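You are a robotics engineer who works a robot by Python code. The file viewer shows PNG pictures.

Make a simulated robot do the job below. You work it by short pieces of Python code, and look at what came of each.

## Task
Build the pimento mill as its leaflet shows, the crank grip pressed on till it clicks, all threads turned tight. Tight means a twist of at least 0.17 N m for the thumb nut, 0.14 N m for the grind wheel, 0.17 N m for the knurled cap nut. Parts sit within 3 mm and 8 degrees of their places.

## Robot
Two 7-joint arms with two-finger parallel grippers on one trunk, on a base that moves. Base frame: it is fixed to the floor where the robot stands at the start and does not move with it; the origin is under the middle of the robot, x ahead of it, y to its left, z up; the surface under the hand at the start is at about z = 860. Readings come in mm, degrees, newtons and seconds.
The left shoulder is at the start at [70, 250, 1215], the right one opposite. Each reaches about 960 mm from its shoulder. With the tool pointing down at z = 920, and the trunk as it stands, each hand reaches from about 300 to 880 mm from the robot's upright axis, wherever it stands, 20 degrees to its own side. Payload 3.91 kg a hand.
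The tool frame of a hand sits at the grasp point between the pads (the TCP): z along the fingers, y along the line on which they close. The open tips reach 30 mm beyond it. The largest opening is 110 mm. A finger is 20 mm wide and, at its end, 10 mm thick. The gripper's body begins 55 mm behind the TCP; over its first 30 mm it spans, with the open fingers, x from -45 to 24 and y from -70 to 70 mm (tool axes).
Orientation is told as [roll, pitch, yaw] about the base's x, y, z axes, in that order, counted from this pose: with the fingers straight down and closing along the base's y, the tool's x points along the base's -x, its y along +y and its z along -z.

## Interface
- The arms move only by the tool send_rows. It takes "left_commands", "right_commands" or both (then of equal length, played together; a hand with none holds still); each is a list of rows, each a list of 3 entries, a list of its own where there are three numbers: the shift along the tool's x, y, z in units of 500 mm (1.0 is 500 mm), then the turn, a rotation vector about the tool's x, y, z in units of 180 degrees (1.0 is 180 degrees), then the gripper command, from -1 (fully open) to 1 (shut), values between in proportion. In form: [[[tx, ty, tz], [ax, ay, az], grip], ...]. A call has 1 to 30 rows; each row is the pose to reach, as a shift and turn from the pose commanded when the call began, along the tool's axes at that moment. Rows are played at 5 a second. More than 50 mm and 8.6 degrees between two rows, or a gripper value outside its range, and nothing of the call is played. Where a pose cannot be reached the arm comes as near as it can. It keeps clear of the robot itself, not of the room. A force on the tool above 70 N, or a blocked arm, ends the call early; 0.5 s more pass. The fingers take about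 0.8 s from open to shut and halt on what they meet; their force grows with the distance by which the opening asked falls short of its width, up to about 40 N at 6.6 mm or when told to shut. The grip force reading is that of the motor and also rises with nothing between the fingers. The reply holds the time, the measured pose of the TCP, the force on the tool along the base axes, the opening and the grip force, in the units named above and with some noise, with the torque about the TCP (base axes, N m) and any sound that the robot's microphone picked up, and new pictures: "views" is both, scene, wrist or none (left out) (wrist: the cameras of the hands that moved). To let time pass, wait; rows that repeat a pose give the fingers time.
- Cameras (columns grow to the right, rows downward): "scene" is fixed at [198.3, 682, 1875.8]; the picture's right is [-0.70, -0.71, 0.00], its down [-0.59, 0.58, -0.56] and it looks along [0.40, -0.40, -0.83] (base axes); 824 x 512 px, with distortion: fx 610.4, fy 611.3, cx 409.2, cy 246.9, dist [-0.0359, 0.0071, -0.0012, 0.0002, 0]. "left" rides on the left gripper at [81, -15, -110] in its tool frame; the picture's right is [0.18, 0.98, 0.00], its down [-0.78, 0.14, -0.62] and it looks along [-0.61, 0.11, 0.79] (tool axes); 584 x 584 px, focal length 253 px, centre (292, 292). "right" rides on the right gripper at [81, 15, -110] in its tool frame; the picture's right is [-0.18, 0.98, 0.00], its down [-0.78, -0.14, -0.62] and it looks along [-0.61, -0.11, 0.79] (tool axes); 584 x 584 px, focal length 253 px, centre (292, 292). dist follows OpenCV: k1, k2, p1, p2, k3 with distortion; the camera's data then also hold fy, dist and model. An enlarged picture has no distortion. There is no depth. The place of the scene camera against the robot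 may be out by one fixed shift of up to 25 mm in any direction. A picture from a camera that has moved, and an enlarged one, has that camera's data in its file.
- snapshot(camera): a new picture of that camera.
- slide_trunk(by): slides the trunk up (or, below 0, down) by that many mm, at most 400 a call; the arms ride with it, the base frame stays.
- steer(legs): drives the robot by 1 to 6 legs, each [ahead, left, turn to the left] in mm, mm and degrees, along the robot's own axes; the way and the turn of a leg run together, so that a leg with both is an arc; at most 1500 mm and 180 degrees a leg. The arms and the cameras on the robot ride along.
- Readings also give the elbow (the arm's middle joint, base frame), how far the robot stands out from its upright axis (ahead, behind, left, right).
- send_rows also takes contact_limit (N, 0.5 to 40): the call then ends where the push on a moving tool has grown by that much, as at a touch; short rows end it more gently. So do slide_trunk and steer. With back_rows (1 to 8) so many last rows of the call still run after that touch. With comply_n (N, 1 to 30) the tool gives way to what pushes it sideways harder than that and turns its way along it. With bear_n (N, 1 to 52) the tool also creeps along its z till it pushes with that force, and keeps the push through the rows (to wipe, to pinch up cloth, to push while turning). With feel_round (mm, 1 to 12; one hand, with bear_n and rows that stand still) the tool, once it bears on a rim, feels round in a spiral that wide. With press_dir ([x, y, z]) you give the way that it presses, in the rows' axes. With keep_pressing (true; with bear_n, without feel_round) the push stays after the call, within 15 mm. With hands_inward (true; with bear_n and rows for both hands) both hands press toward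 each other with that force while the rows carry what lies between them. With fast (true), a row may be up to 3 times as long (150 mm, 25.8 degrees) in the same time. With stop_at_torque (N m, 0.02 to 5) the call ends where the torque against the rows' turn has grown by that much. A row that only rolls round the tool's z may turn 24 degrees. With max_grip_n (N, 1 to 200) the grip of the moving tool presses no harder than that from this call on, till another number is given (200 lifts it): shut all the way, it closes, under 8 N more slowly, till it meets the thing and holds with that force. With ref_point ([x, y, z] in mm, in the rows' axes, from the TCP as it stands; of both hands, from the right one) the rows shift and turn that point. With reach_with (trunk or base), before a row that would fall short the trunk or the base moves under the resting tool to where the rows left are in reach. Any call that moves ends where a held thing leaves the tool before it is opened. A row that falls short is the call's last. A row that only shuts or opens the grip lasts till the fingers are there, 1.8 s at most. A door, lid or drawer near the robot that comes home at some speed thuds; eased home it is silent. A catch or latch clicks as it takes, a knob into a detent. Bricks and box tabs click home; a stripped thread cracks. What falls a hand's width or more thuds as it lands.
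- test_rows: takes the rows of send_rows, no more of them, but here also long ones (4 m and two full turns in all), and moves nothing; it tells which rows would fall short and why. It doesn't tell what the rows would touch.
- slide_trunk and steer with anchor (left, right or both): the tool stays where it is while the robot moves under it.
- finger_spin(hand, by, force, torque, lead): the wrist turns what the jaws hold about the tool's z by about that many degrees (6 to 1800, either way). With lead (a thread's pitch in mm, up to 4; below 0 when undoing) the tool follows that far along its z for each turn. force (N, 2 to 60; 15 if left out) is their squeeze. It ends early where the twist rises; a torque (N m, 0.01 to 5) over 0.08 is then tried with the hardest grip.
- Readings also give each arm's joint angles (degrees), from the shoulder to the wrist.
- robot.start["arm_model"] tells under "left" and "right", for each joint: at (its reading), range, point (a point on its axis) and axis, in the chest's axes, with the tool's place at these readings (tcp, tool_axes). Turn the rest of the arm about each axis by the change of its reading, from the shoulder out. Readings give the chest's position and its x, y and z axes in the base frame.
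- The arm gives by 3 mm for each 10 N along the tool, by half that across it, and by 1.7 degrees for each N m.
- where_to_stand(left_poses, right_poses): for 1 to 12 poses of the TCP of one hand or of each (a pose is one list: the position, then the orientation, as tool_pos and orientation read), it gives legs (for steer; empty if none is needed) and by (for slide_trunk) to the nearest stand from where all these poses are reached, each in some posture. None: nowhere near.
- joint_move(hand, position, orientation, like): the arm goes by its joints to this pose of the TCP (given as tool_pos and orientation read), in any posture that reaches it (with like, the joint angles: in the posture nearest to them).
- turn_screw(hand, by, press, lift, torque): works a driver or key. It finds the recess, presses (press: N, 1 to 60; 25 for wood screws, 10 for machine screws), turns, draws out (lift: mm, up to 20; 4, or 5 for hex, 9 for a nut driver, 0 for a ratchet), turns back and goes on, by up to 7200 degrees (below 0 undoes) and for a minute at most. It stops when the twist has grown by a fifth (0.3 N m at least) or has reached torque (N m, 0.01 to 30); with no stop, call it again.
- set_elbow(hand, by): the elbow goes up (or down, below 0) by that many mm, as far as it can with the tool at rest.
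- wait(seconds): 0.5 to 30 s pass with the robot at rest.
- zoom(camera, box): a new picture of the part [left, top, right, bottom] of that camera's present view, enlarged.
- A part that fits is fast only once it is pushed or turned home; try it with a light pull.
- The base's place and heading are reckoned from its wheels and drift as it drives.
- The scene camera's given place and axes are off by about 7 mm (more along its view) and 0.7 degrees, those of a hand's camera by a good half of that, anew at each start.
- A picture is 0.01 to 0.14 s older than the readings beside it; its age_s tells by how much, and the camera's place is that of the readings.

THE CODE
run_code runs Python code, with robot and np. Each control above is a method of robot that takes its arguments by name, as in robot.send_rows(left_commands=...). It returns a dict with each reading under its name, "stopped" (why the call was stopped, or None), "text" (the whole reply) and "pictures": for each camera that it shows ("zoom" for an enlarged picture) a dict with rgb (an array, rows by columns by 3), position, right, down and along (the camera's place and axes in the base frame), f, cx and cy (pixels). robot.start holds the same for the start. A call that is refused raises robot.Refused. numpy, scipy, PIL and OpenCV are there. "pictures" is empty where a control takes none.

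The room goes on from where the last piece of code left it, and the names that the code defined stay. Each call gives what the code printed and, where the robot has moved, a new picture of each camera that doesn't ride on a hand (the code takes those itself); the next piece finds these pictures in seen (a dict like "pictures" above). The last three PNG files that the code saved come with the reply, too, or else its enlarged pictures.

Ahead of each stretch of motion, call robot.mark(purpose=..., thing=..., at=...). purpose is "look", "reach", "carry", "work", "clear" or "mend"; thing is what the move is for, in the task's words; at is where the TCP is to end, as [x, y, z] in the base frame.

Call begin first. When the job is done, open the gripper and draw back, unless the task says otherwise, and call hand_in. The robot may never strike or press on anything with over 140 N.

Request:
begin()

```text
The code runs in /workdir/runs/start0.
time: 0.0
left_tool_pos: [591.9, 236.0, 1203.5]
left_orientation: [0.0, 0.1, -0.1]
left_ft_force: [0.0, 0.0, -0.6]
left_ft_torque: [0.03, 0.02, -0.03]
left_finger_gap: 109.9
left_grasp_force: 0.0
left_joint angles: [92.6, 41.3, -66.0, 95.4, -85.4, 115.3, -124.4]
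left_elbow: [381.0, 502.1, 1237.3]
right_tool_pos: [392.2, -160.4, 1167.4]
right_orientation: [0.0, 0.2, -0.1]
right_ft_force: [0.3, 0.4, 0.8]
right_ft_torque: [-0.01, 0.0, 0.01]
right_finger_gap: 110.1
right_grasp_force: 0.0
right_joint angles: [84.7, 39.9, -56.7, 130.5, -72.9, 115.1, -86.8]
right_elbow: [387.5, -496.4, 1194.2]
trunk travel left (down, up): [-650.0, 290.0]
robot x, y, heading: [3.2, -0.8, -0.0]
stands out: [648.0, 290.0, 584.0, 576.0]
chest position: [7.1, 0.3, 1214.7]
chest axes: [[1.0, 0.0, -0.0039], [0.0, 1.0, -0.0002], [0.0039, 0.0002, 1.0]]
at 0 s; pictures: scene
```

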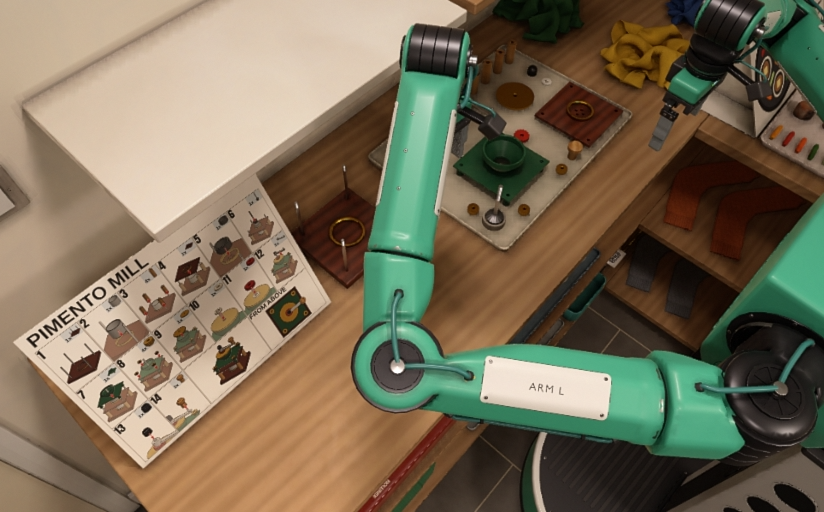

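```python
from PIL import Image
import cv2, os
def save(p,name):
    Image.fromarray(np.asarray(p['rgb']).astype(np.uint8)).save(name)
print(robot.start.keys())
print(robot.start['arm_model'])
z=robot.zoom(camera='scene',box=[0,170,340,480]); save(z['pictures']['zoom'],'z1.png')
print({k:v for k,v in z['pictures']['zoom'].items() if k!='rgb'}, z['pictures']['zoom']['rgb'].shape)
l=robot.snapshot(camera='left'); save(l['pictures']['left'],'l.png')
r=robot.snapshot(camera='right'); save(r['pictures']['right'],'r.png')
print({k:v for k,v in l['pictures']['left'].items() if k!='rgb'})
print(l['text'])
```

```text
dict_keys(['stopped', 'text', 'time', 'left_tool_pos', 'left_orientation', 'left_ft_force', 'left_ft_torque', 'left_finger_gap', 'left_grasp_force', 'left_joint angles', 'left_elbow', 'right_tool_pos', 'right_orientation', 'right_ft_force', 'right_ft_torque', 'right_finger_gap', 'right_grasp_force', 'right_joint angles', 'right_elbow', 'trunk travel left (down, up)', 'robot x, y, heading', 'stands out', 'chest position', 'chest axes', 'pictures', 'arm_model'])
{'left': {'at': [92.57, 41.26, -66.01, 95.44, -85.41, 115.25, -124.39], 'range': [[-66.0, 170.0], [-23.0, 147.0], [-147.0, 147.0], [2.0, 144.0], [-164.0, 164.0], [-115.0, 115.0], [-172.0, 172.0]], 'point': [[65.2, 174.2, 0.6], [65.2, 249.8, 0.6], [155.3, 328.9, 5.0], [377.2, 499.8, 24.1], [453.4, 423.3, 76.5], [581.2, 235.5, 184.7], [581.6, 235.5, 129.7]], 'axis': [[0.0, -1.0, -0.0002], [-0.0488, -0.0002, 0.9988], [-0.7509, -0.6594, -0.0368], [0.3124, -0.3055, -0.8995], [-0.508, 0.7464, -0.43], [0.8251, 0.5649, 0.0056], [-0.0067, -0.0001, 1.0]], 'slides': [False, False, False, False, False, False, False], 'tcp': [582.5, 235.5, -5.3], 'tool_axes': [[-1.0, -0.0002, -0.0067], [-0.0002, 1.0, 0.0001], [0.0067, 0.0001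, -1.0]]}, 'right': {'at': [84.67, 39.86, -56.69, 130.49, -72.94, 115.12, -86.81], 'range': [[-66.0, 170.0], [-23.0, 147.0], [-147.0, 147.0], [2.0, 144.0], [-164.0, 164.0], [-115.0, 115.0], [-172.0, 172.0]], 'point': [[65.2, -174.6, 0.6], [65.2, -250.2, 0.6], [157.0, -327.1, -7.7], [382.7, -493.7, -16.8], [395.6, -388.1, 38.8], [382.1, -160.7, 145.6], [382.5, -160.7, 90.6]], 'axis': [[0.0, -1.0, -0.0002], [-0.089, 0.0002, -0.996], [0.7646, -0.6409, -0.0684], [-0.2761, -0.4217, 0.8637], [-0.0536, 0.904, 0.4242], [-0.9984, -0.0559, -0.0069], [0.0069, 0.0, -1.0]], 'slides': [False, False, False, False, False, False, False], 'tcp': [383.4, -160.7, -44.4], 'tool_axes': [[-1.0, -0.0002, -0.0069], [-0.0002, 1.0, 0.0], [0.0069, 0.0, -1.0]]}}
{'position': array([ 198.3,  682. , 1875.8]), 'right': array([-0.7047, -0.7096,  0.    ]), 'down': array([-0.5868,  0.5827, -0.5622]), 'along': array([ 0.3989, -0.3962, -0.827 ]), 'f': 987.6, 'cx': 715.6, 'cy': 125.6, 'age_s': 0.07} (511, 824, 3)
{'position': array([ 511.7,  220.4, 1316. ]), 'right': array([-1.790e-01,  9.839e-01, -3.000e-04]), 'down': array([0.7756, 0.1413, 0.6152]), 'along': array([ 0.6052,  0.1099, -0.7884]), 'f': 252.8, 'cx': 292.0, 'cy': 292.0, 'age_s': 0.095}
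taken
at 0 s; pictures: z1.png, l.png, r.png
```

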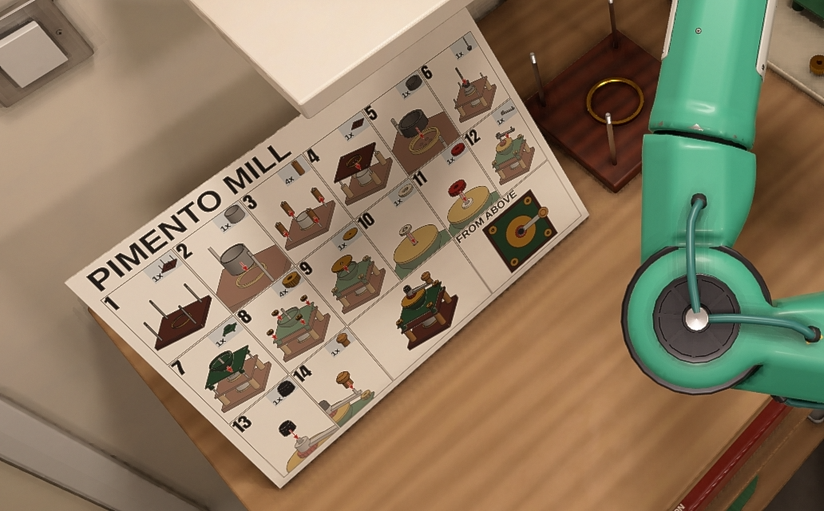

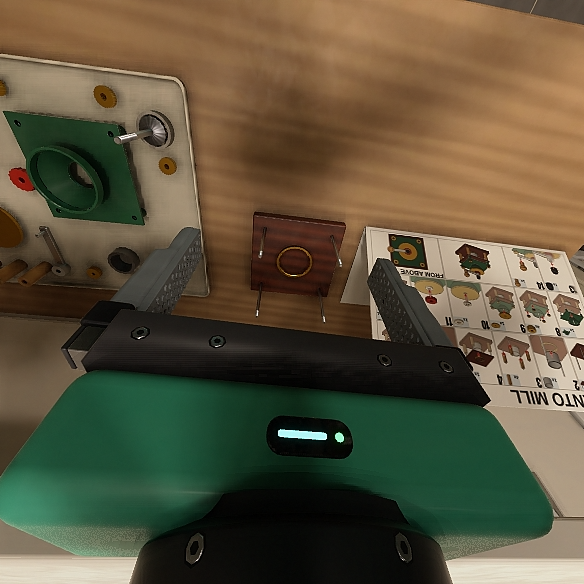

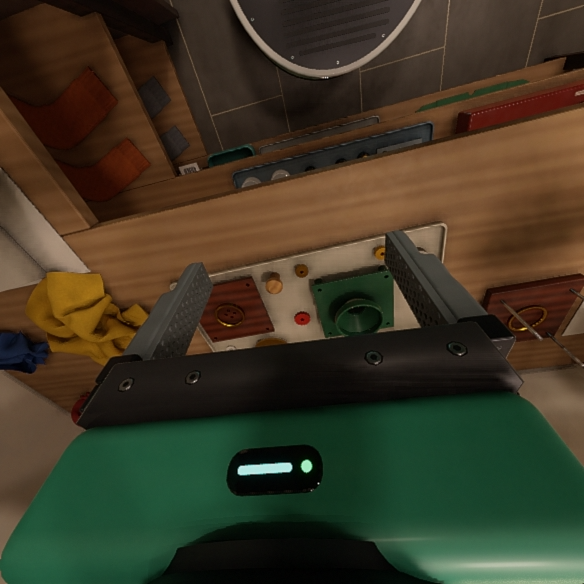

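```python
# mosaic of 6x zooms
def zoomcam(cam,box):
    return robot.zoom(camera=cam,box=[float(b) for b in box])['pictures']['zoom']
def pinfo(p): return {k:v for k,v in p.items() if k!='rgb'}
sc=robot.start['pictures']['scene']; print(pinfo(sc))
def mosaic(cam,box,S=6,tw=137,th=85,f0=610.4,cx0=409.2,cy0=246.9):
    x0,y0,x1,y1=box
    W=int((x1-x0)*S);H=int((y1-y0)*S)
    out=np.zeros((H,W,3),np.float32);wt=np.zeros((H,W,1),np.float32)
    ys=np.arange(y0-3,y1,th-10); xs=np.arange(x0-3,x1,tw-10)
    for y in ys:
        for x in xs:
            xx=max(0,x);yy=max(0,min(y,512-th))
            p=zoomcam(cam,[xx,yy,xx+tw,yy+th])
            # out px (u,v): normalized xn=((u/S+x0)-cx0)/f0
            a=p['f']/f0/S
            M=np.array([[a,0,p['cx']+p['f']*(x0-cx0)/f0],[0,a,p['cy']+p['f']*(y0-cy0)/f0]])
            im=cv2.warpAffine(p['rgb'].astype(np.float32),M,(W,H),flags=cv2.INTER_LINEAR|cv2.WARP_INVERSE_MAP)
            m=cv2.warpAffine(np.ones(p['rgb'].shape[:2],np.float32),M,(W,H),flags=cv2.INTER_LINEAR|cv2.WARP_INVERSE_MAP)
            m=(m>0.999).astype(np.float32)[...,None]
            out+=im*m;wt+=m
    return (out/np.maximum(wt,1)).astype(np.uint8)
mo=mosaic('scene',[0,160,340,480])
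Image.fromarray(mo).save('mo.png'); print(mo.shape)
```

```text
{'position': array([ 198.3,  682. , 1875.8]), 'right': array([-0.7047, -0.7096,  0.    ]), 'down': array([-0.5868,  0.5827, -0.5622]), 'along': array([ 0.3989, -0.3962, -0.827 ]), 'f': 610.4, 'cx': 409.2, 'cy': 246.9, 'fy': 611.3, 'dist': array([-0.0359,  0.0071, -0.0012,  0.0002,  0.    ]), 'model': 'radial', 'age_s': 0.07}
(1920, 2040, 3)
at 0 s; pictures: none, as the robot has not moved
```

```python
S=6
src=np.float32([[(15)*S,(343-160)*S],[(256)*S,(172-160)*S],[(331)*S,(302-160)*S],[(143)*S,(468-160)*S]])
dst=np.float32([[50,50],[2350,50],[2350,1450],[50,1450]])
Hm=cv2.getPerspectiveTransform(src,dst)
re=cv2.warpPerspective(mo,Hm,(2400,1500),flags=cv2.INTER_CUBIC)
Image.fromarray(re).save('leaf.png')
Image.fromarray(re[150:1100,0:1250]).save('leafA.png')
Image.fromarray(re[150:1100,1150:2400]).save('leafB.png')
Image.fromarray(re[950:1500,0:2400]).save('leafC.png')
```

```text
at 0 s; pictures: leafA.png, leafB.png
```

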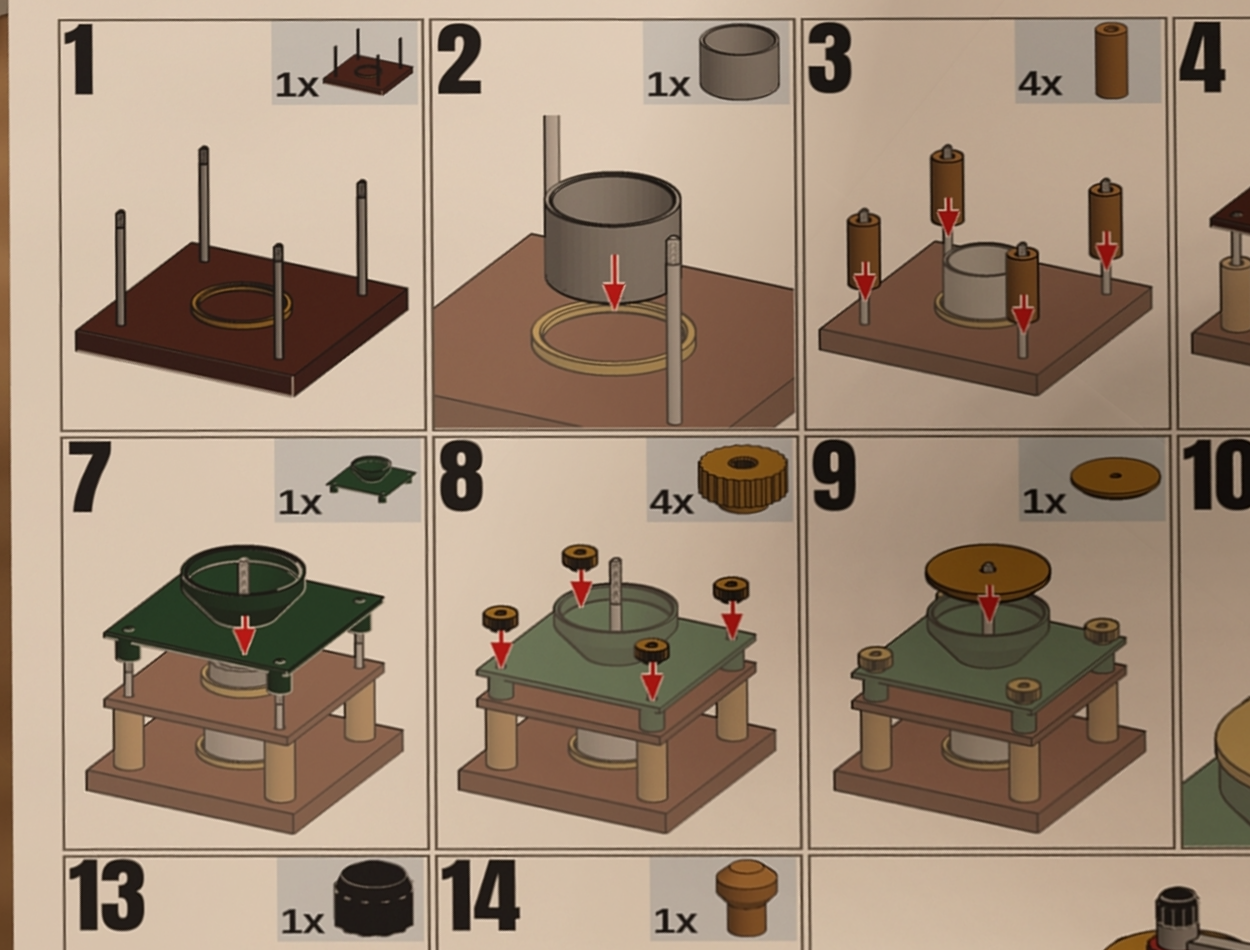

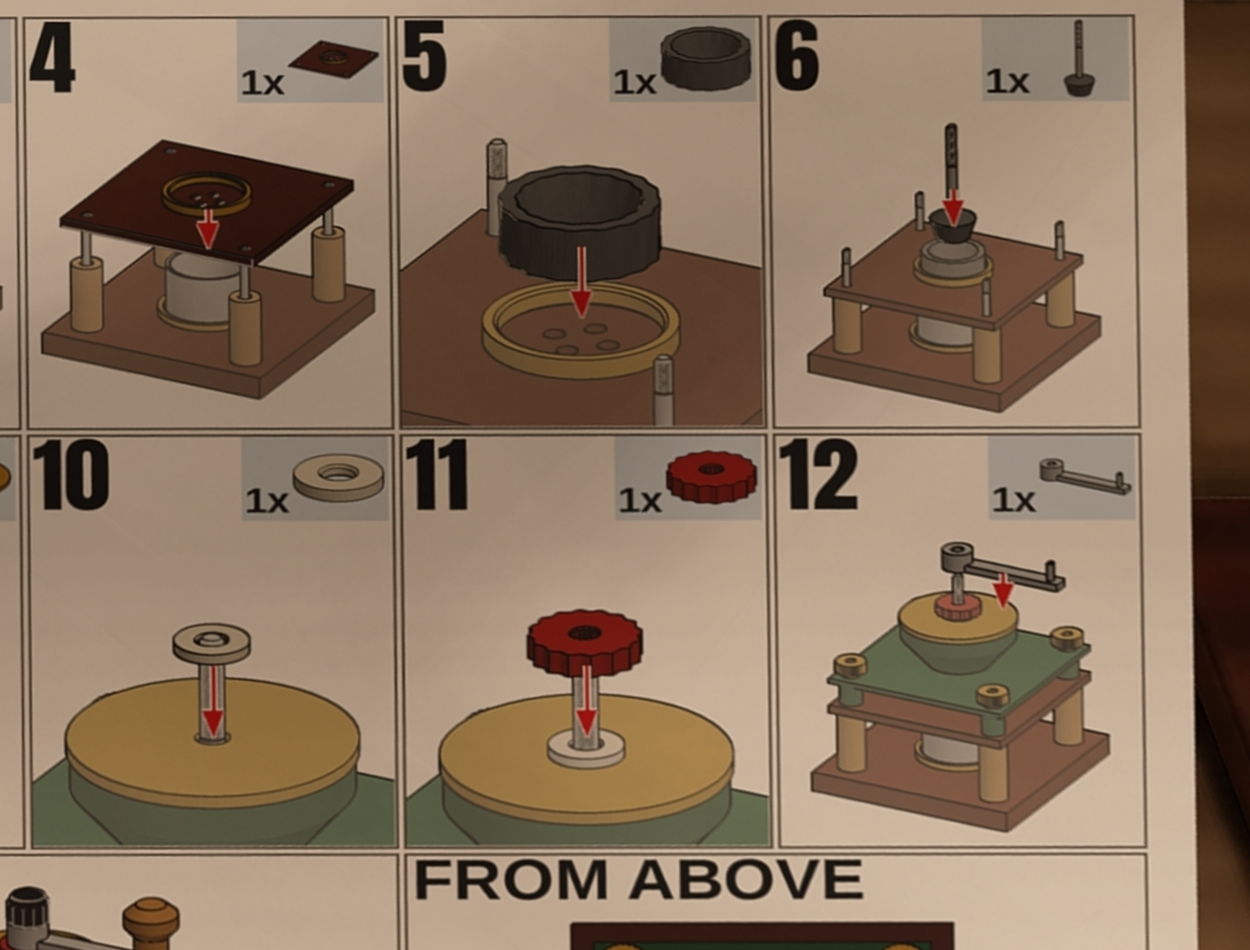

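```python
Image.fromarray(re[980:1480,0:1250]).save('leafC.png')
Image.fromarray(re[980:1480,1000:2400]).save('leafD.png')
mt=mosaic('scene',[420,30,640,260],S=5)
Image.fromarray(mt).save('tray.png')
```

```text
at 0 s; pictures: leafC.png, leafD.png, tray.png
```

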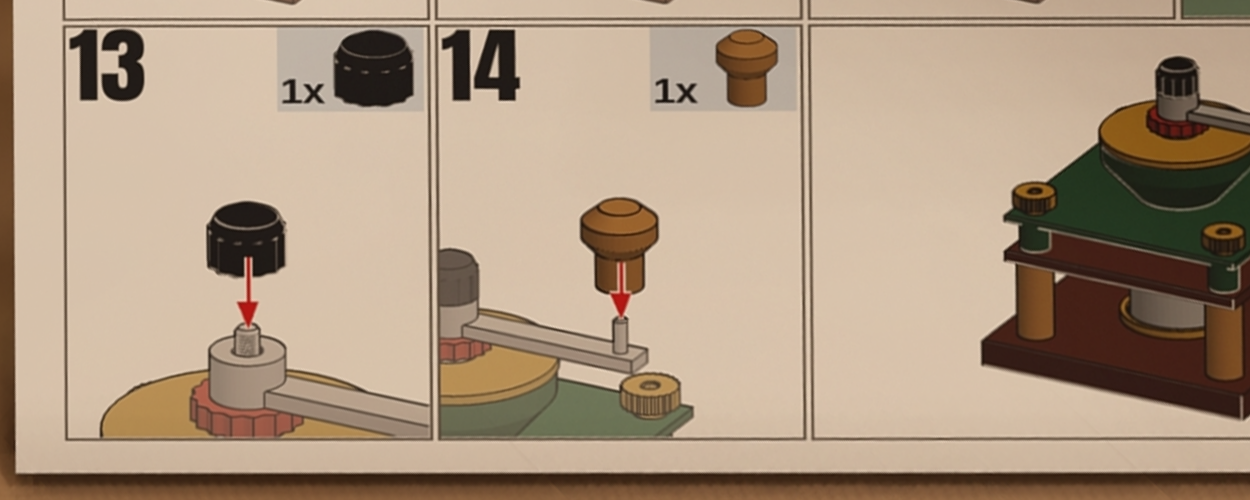

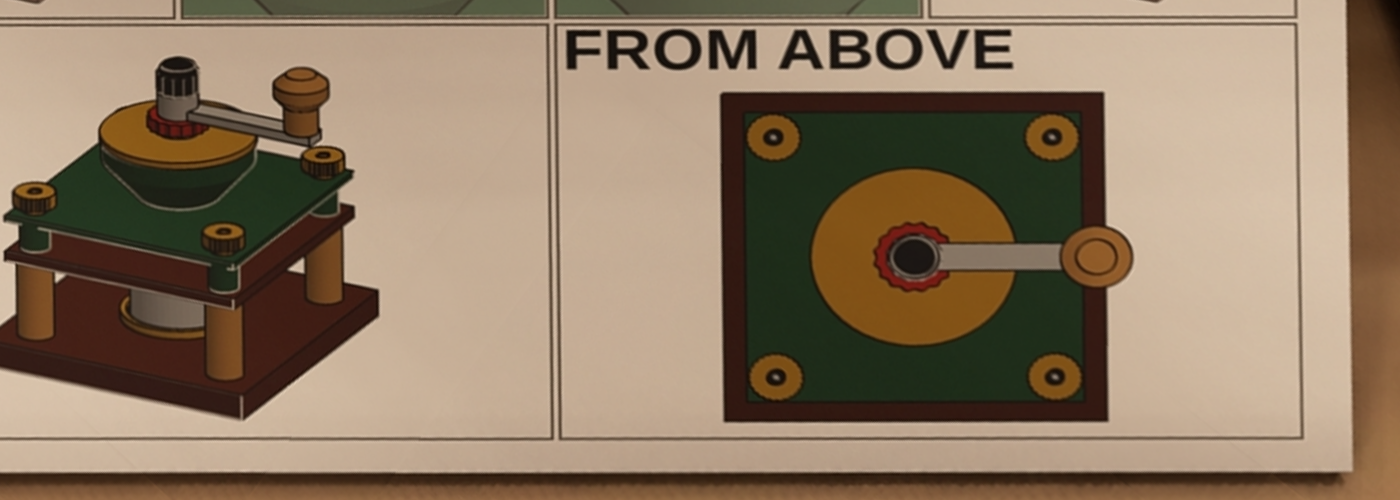

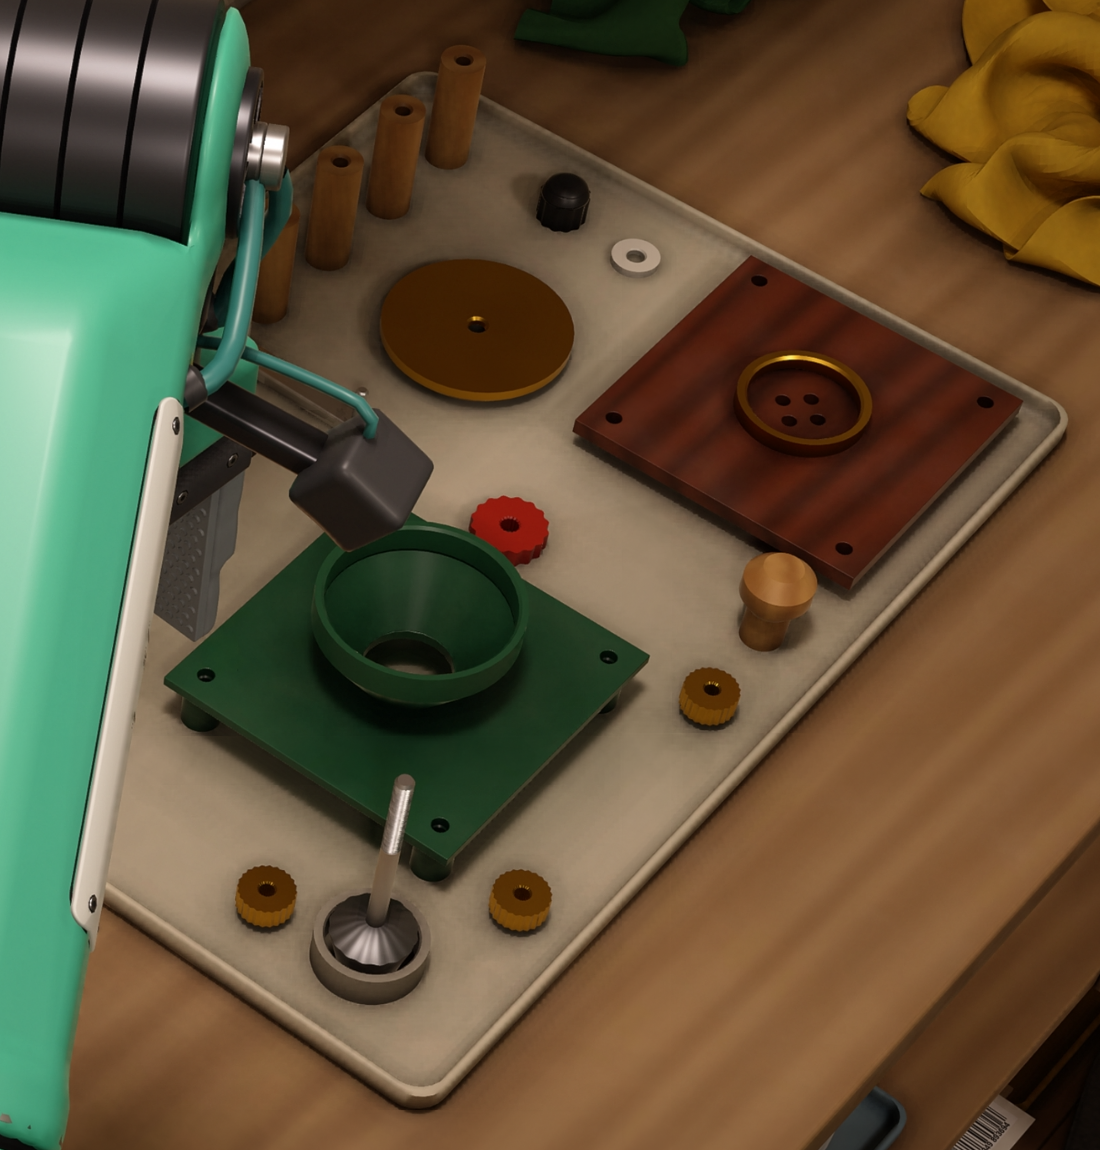

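```python
P0={}
P0['la']=zoomcam('left',[0,60,210,270]); save(P0['la'],'a.png')
P0['lb']=zoomcam('left',[0,180,150,330]); save(P0['lb'],'b.png')
P0['lc']=zoomcam('left',[230,195,370,335]); save(P0['lc'],'c.png')
for k in P0: print(k,pinfo(P0[k]),P0[k]['rgb'].shape)
```

```text
la {'position': array([ 511.7,  220.4, 1316. ]), 'right': array([-1.790e-01,  9.839e-01, -3.000e-04]), 'down': array([0.7756, 0.1413, 0.6152]), 'along': array([ 0.6052,  0.1099, -0.7884]), 'f': 703.0, 'cx': 812.0, 'cy': 645.2, 'age_s': 0.095} (584, 584, 3)
lb {'position': array([ 511.7,  220.4, 1316. ]), 'right': array([-1.790e-01,  9.839e-01, -3.000e-04]), 'down': array([0.7756, 0.1413, 0.6152]), 'along': array([ 0.6052,  0.1099, -0.7884]), 'f': 984.2, 'cx': 1136.9, 'cy': 436.1, 'age_s': 0.095} (584, 584, 3)
lc {'position': array([ 511.7,  220.4, 1316. ]), 'right': array([-1.790e-01,  9.839e-01, -3.000e-04]), 'down': array([0.7756, 0.1413, 0.6152]), 'along': array([ 0.6052,  0.1099, -0.7884]), 'f': 1054.5, 'cx': 258.6, 'cy': 404.6, 'age_s': 0.095} (584, 584, 3)
at 0 s; pictures: a.png, b.png, c.png
```

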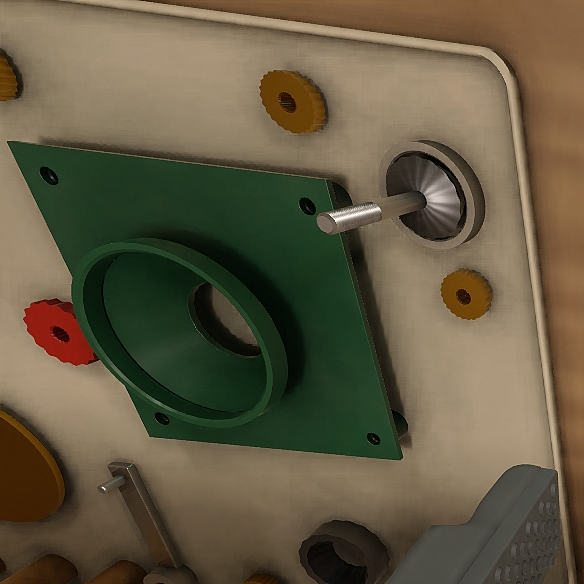

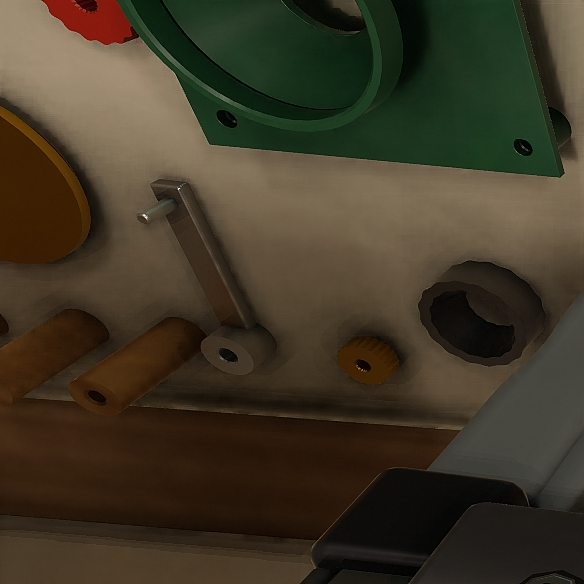

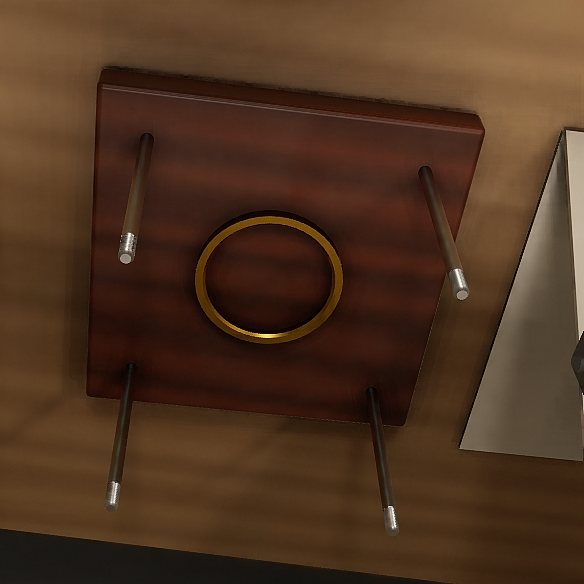

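```python
from scipy.spatial.transform import Rotation as Rot
from scipy.optimize import least_squares
np.set_printoptions(precision=2,suppress=True,linewidth=160)
def ray(p,u,v):
    if 'dist' in p:
        K=np.array([[p['f'],0,p['cx']],[0,p['fy'],p['cy']],[0,0,1]])
        x,y=cv2.undistortPoints(np.array([[[u,v]]],float),K,np.array(p['dist'],float))[0,0]
    else:
        x=(u-p['cx'])/p['f'];y=(v-p['cy'])/p['f']
    d=p['along']+x*p['right']+y*p['down']
    return np.array(p['position'],float),d/np.linalg.norm(d)
def onz(p,u,v,z):
    o,d=ray(p,u,v); return o+d*(z-o[2])/d[2]
def proj(p,X):
    X=np.asarray(X,float)-p['position']
    w=X@p['along']
    return np.stack([p['cx']+p['f']*(X@p['right'])/w,p['cy']+p['f']*(X@p['down'])/w],-1)
def tri(rs):
    A=np.zeros((3,3));b=np.zeros(3)
    for o,d in rs:
        M=np.eye(3)-np.outer(d,d);A+=M;b+=M@o
    X=np.linalg.solve(A,b)
    return X,[round(float(np.linalg.norm(np.cross(X-o,d))),2) for o,d in rs]
def hmosaic(cam,S=4,box=(0,0,584,584)):
    # high-res picture of a hand camera, built from zooms
    base=robot.snapshot(camera=cam)['pictures'][cam]
    x0,y0,x1,y1=box; tw=int(584/S)
    W=int((x1-x0)*S);H=int((y1-y0)*S)
    out=np.zeros((H,W,3),np.float32);wt=np.zeros((H,W,1),np.float32)
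    f=base['f']*S;cx=(base['cx']-x0)*S;cy=(base['cy']-y0)*S
    for y in np.arange(y0-1,y1,tw-4):
        for x in np.arange(x0-1,x1,tw-4):
            xx=max(0,min(x,584-tw));yy=max(0,min(y,584-tw))
            p=zoomcam(cam,[xx,yy,xx+tw,yy+tw])
            a=p['f']/f
            M=np.array([[a,0,p['cx']-a*cx+0.5*(a-1)],[0,a,p['cy']-a*cy+0.5*(a-1)]])
            im=cv2.warpAffine(p['rgb'].astype(np.float32),M,(W,H),flags=cv2.INTER_LINEAR|cv2.WARP_INVERSE_MAP)
            m=cv2.warpAffine(np.ones(p['rgb'].shape[:2],np.float32),M,(W,H),flags=cv2.INTER_LINEAR|cv2.WARP_INVERSE_MAP)
            m=(m>0.999).astype(np.float32)[...,None]
            out+=im*m;wt+=m
    q=dict(base);q.update(rgb=(out/np.maximum(wt,1)).astype(np.uint8),f=f,cx=cx,cy=cy)
    return q
import time
t=time.time()
L0=hmosaic('left',S=6,box=(0,50,400,340))
print(time.time()-t)
R0=hmosaic('right',S=6,box=(170,200,584,380))
print(time.time()-t)
save(R0,'R0.png')
save(zoomcam('left',[0,300,284,584]),'a.png')
save(zoomcam('scene',[330,0,650,200]),'b.png')
```

```text
32.777822494506836
46.32209062576294
at 0 s; pictures: a.png, b.png
```

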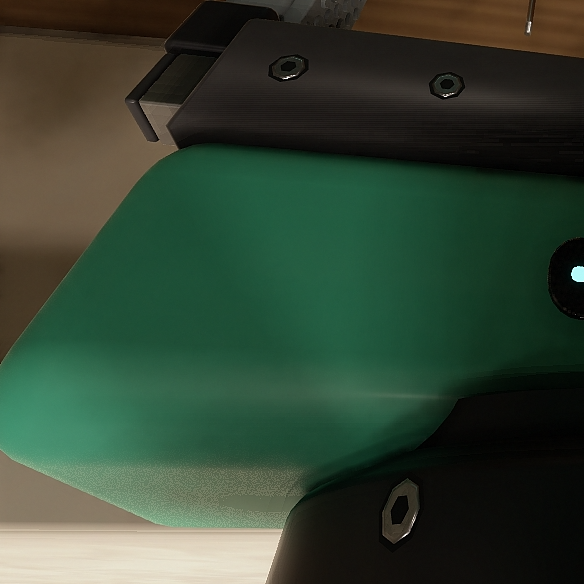

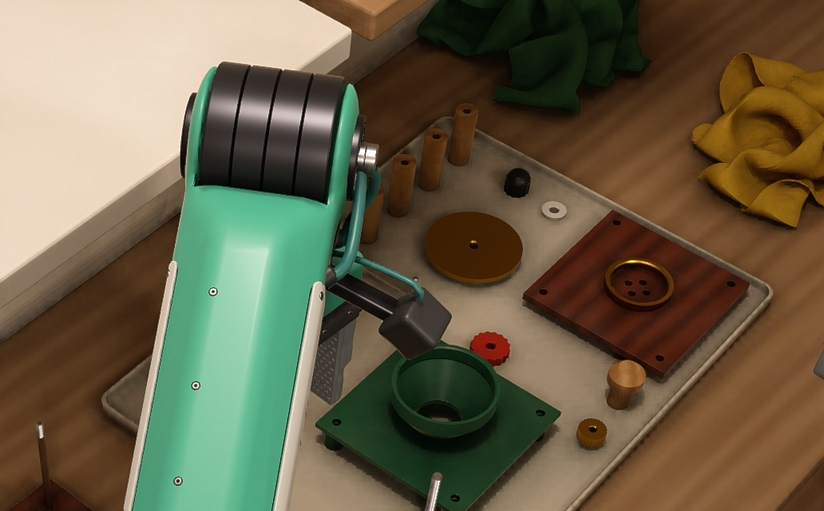

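```python
def crop(p,box,S=1.0):
    x0,y0,x1,y1=[int(b) for b in box]
    im=p['rgb'][max(y0,0):y1,max(x0,0):x1]
    if S!=1: im=cv2.resize(im,None,fx=S,fy=S,interpolation=cv2.INTER_CUBIC if S>1 else cv2.INTER_AREA)
    q=dict(p);q.update(rgb=im,f=p['f']*S,cx=(p['cx']-max(x0,0)+0.5)*S-0.5,cy=(p['cy']-max(y0,0)+0.5)*S-0.5);return q
lp=l['pictures']['left']; rp=r['pictures']['right']
g=lp['rgb'].astype(float).mean(2)
for u in (20,60,100,480,520,570):
    d=np.diff(g[530:583,u]);v=530+np.argmax(d)+0.5
    o,dd=ray(lp,u,v);print(u,v,[ (o+dd*(x-o[0])/dd[0]).round(0) for x in (680,720,760)])
for uv in [(157,237),(467,11),(23,103),(160,244),(467,22)]:
    print(uv,[onz(sc,*uv,z).round(0) for z in (1250,1290,1330)])
save(crop(R0,(0,0,1300,1080)),'a.png');save(crop(R0,(1200,0,2484,1080)),'b.png')
save(zoomcam('scene',[100,190,237,275]),'c.png')
```

```text
20 556.5 [array([ 680.,  137., 1301.]), array([ 720.,  117., 1297.]), array([ 760.,   97., 1294.])]
60 540.5 [array([ 680.,  149., 1296.]), array([ 720.,  131., 1291.]), array([ 760.,  114., 1286.])]
100 556.5 [array([ 680.,  167., 1300.]), array([ 720.,  155., 1297.]), array([ 760.,  142., 1293.])]
480 558.5 [array([ 680.,  350., 1298.]), array([ 720.,  380., 1293.]), array([ 760.,  411., 1289.])]
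520 542.5 [array([ 680.,  378., 1291.]), array([ 720.,  416., 1285.]), array([ 760.,  453., 1279.])]
570 558.5 [array([ 680.,  404., 1297.]), array([ 720.,  448., 1292.]), array([ 760.,  492., 1288.])]
(157, 237) [array([ 735.,  597., 1250.]), array([ 701.,  603., 1290.]), array([ 666.,  608., 1330.])]
(467, 11) [array([ 773.,  -26., 1250.]), array([ 736.,   19., 1290.]), array([ 699.,   64., 1330.])]
(23, 103) [array([1094.,  610., 1250.]), array([1036.,  615., 1290.]), array([ 979.,  620., 1330.])]
(160, 244) [array([ 723.,  600., 1250.]), array([ 689.,  606., 1290.]), array([ 656.,  611., 1330.])]
(467, 22) [array([ 753.,   -4., 1250.]), array([ 717.,   40., 1290.]), array([ 682.,   84., 1330.])]
at 0 s; pictures: a.png, b.png, c.png
```

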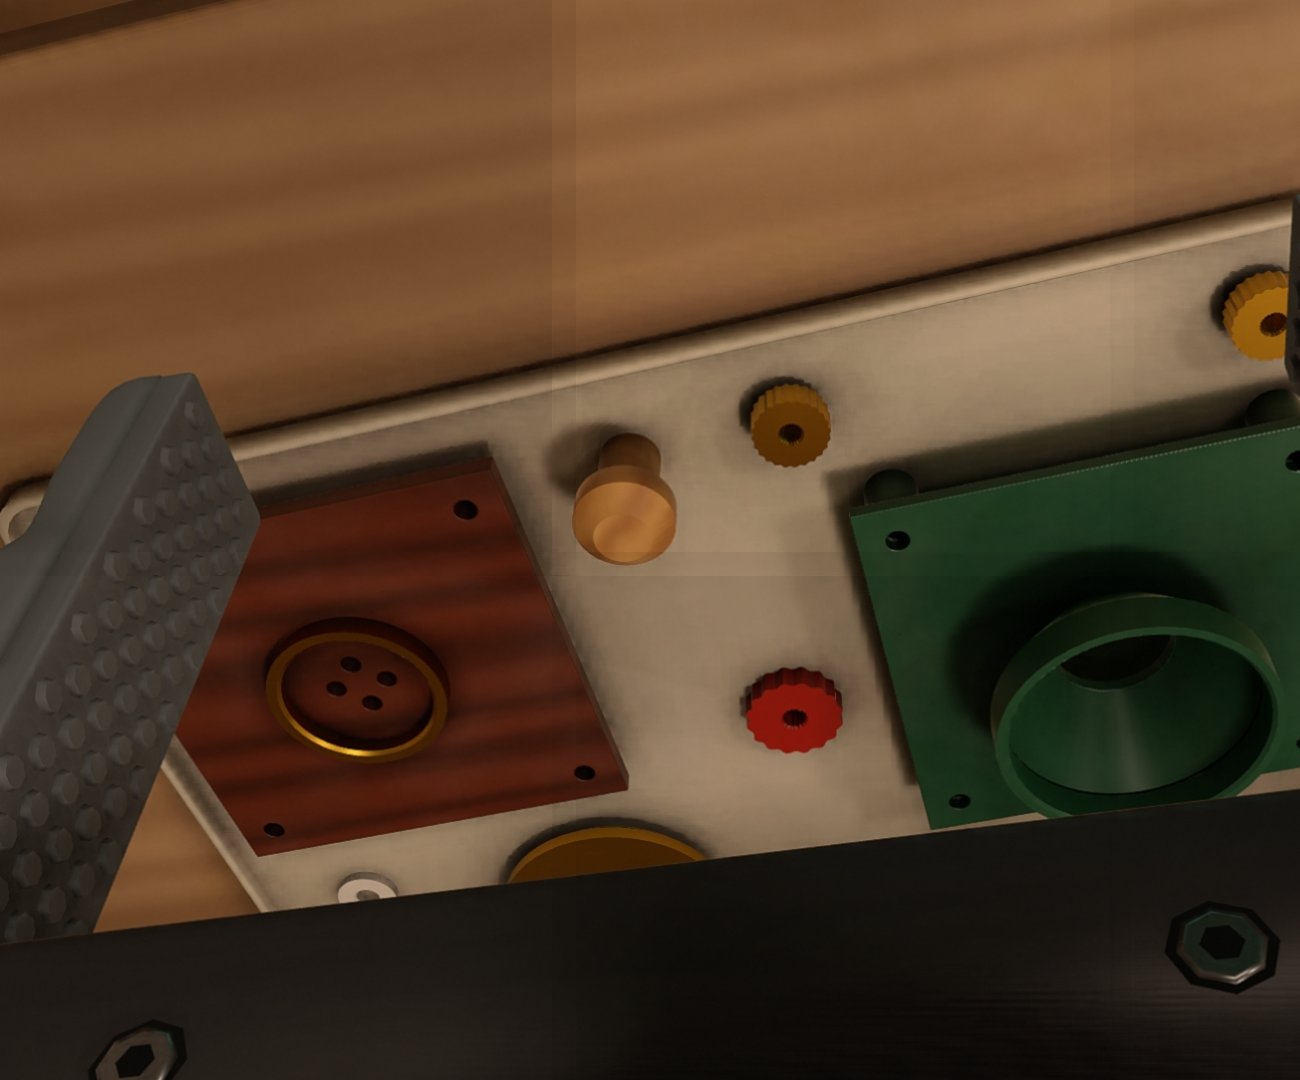

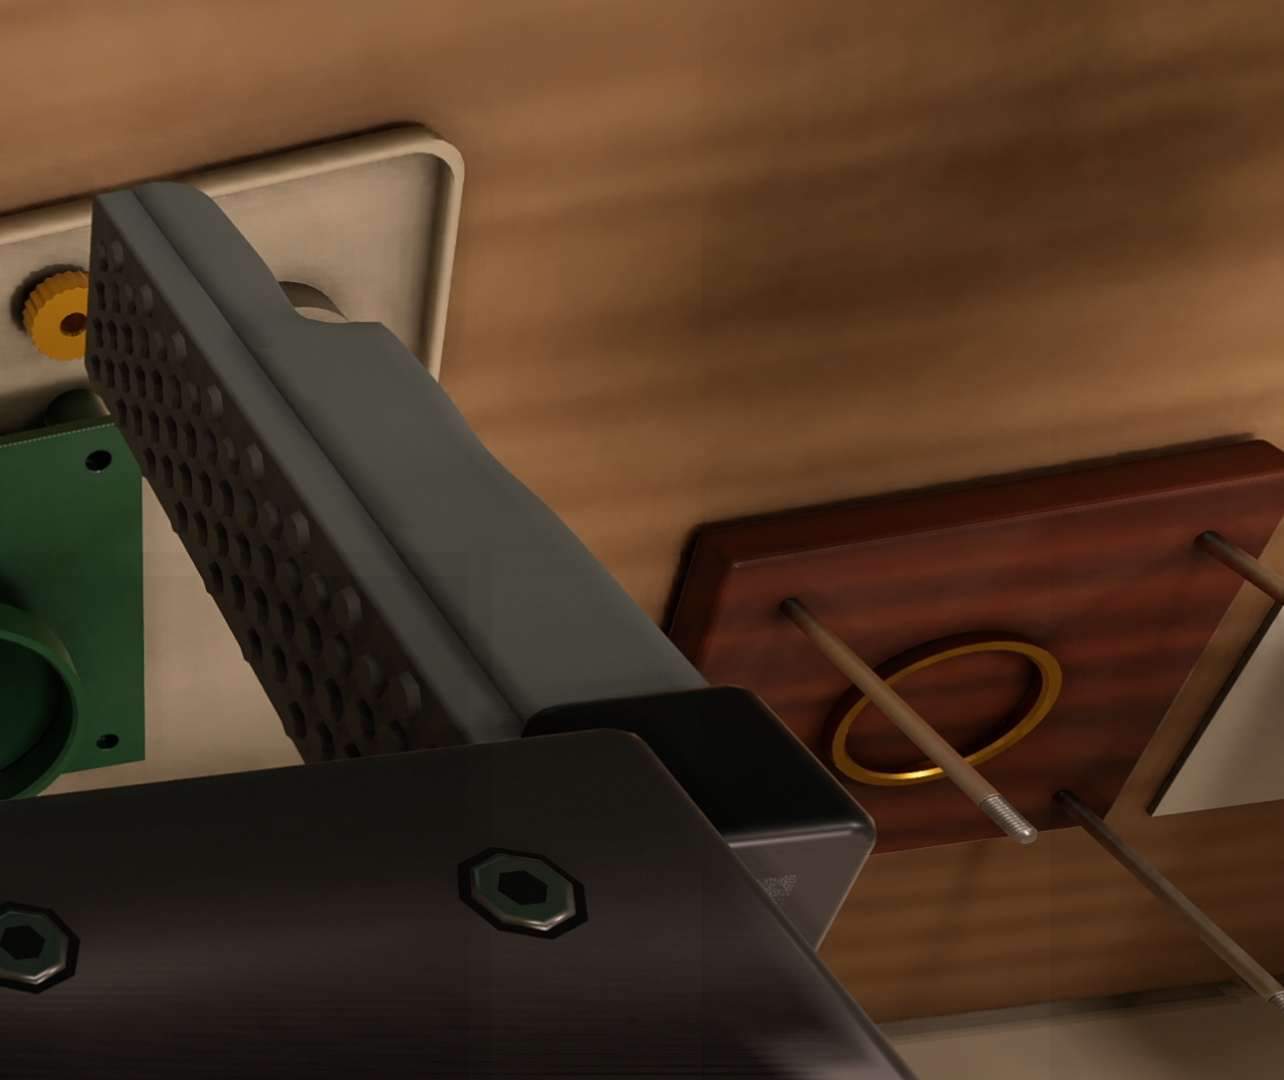

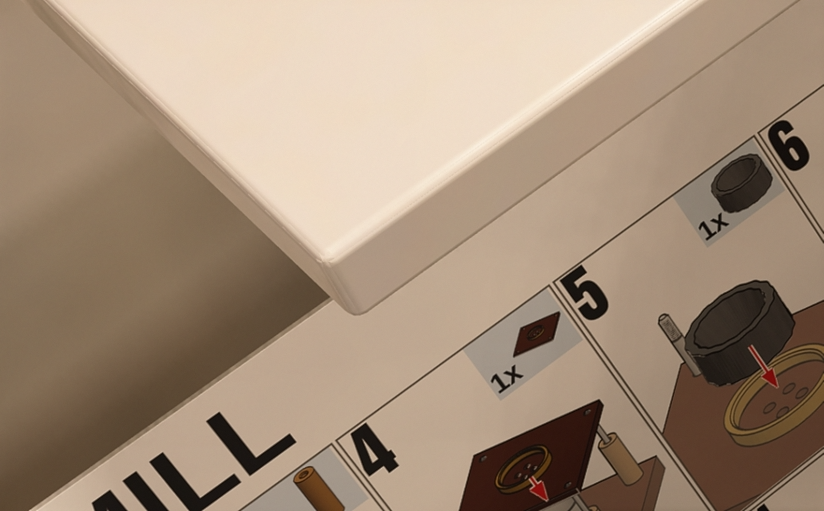

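```python
La=crop(L0,(0,0,1300,1000));Lb=crop(L0,(0,800,1400,1700));Lc=crop(L0,(1400,850,2300,1740))
def bright(p,g=0.7):
    q=dict(p);q['rgb']=(255*(p['rgb']/255.)**g).astype(np.uint8);return q
save(bright(La),'a.png');save(bright(Lb),'b.png');save(bright(Lc),'c.png')
```

```text
at 0 s; pictures: a.png, b.png, c.png
```

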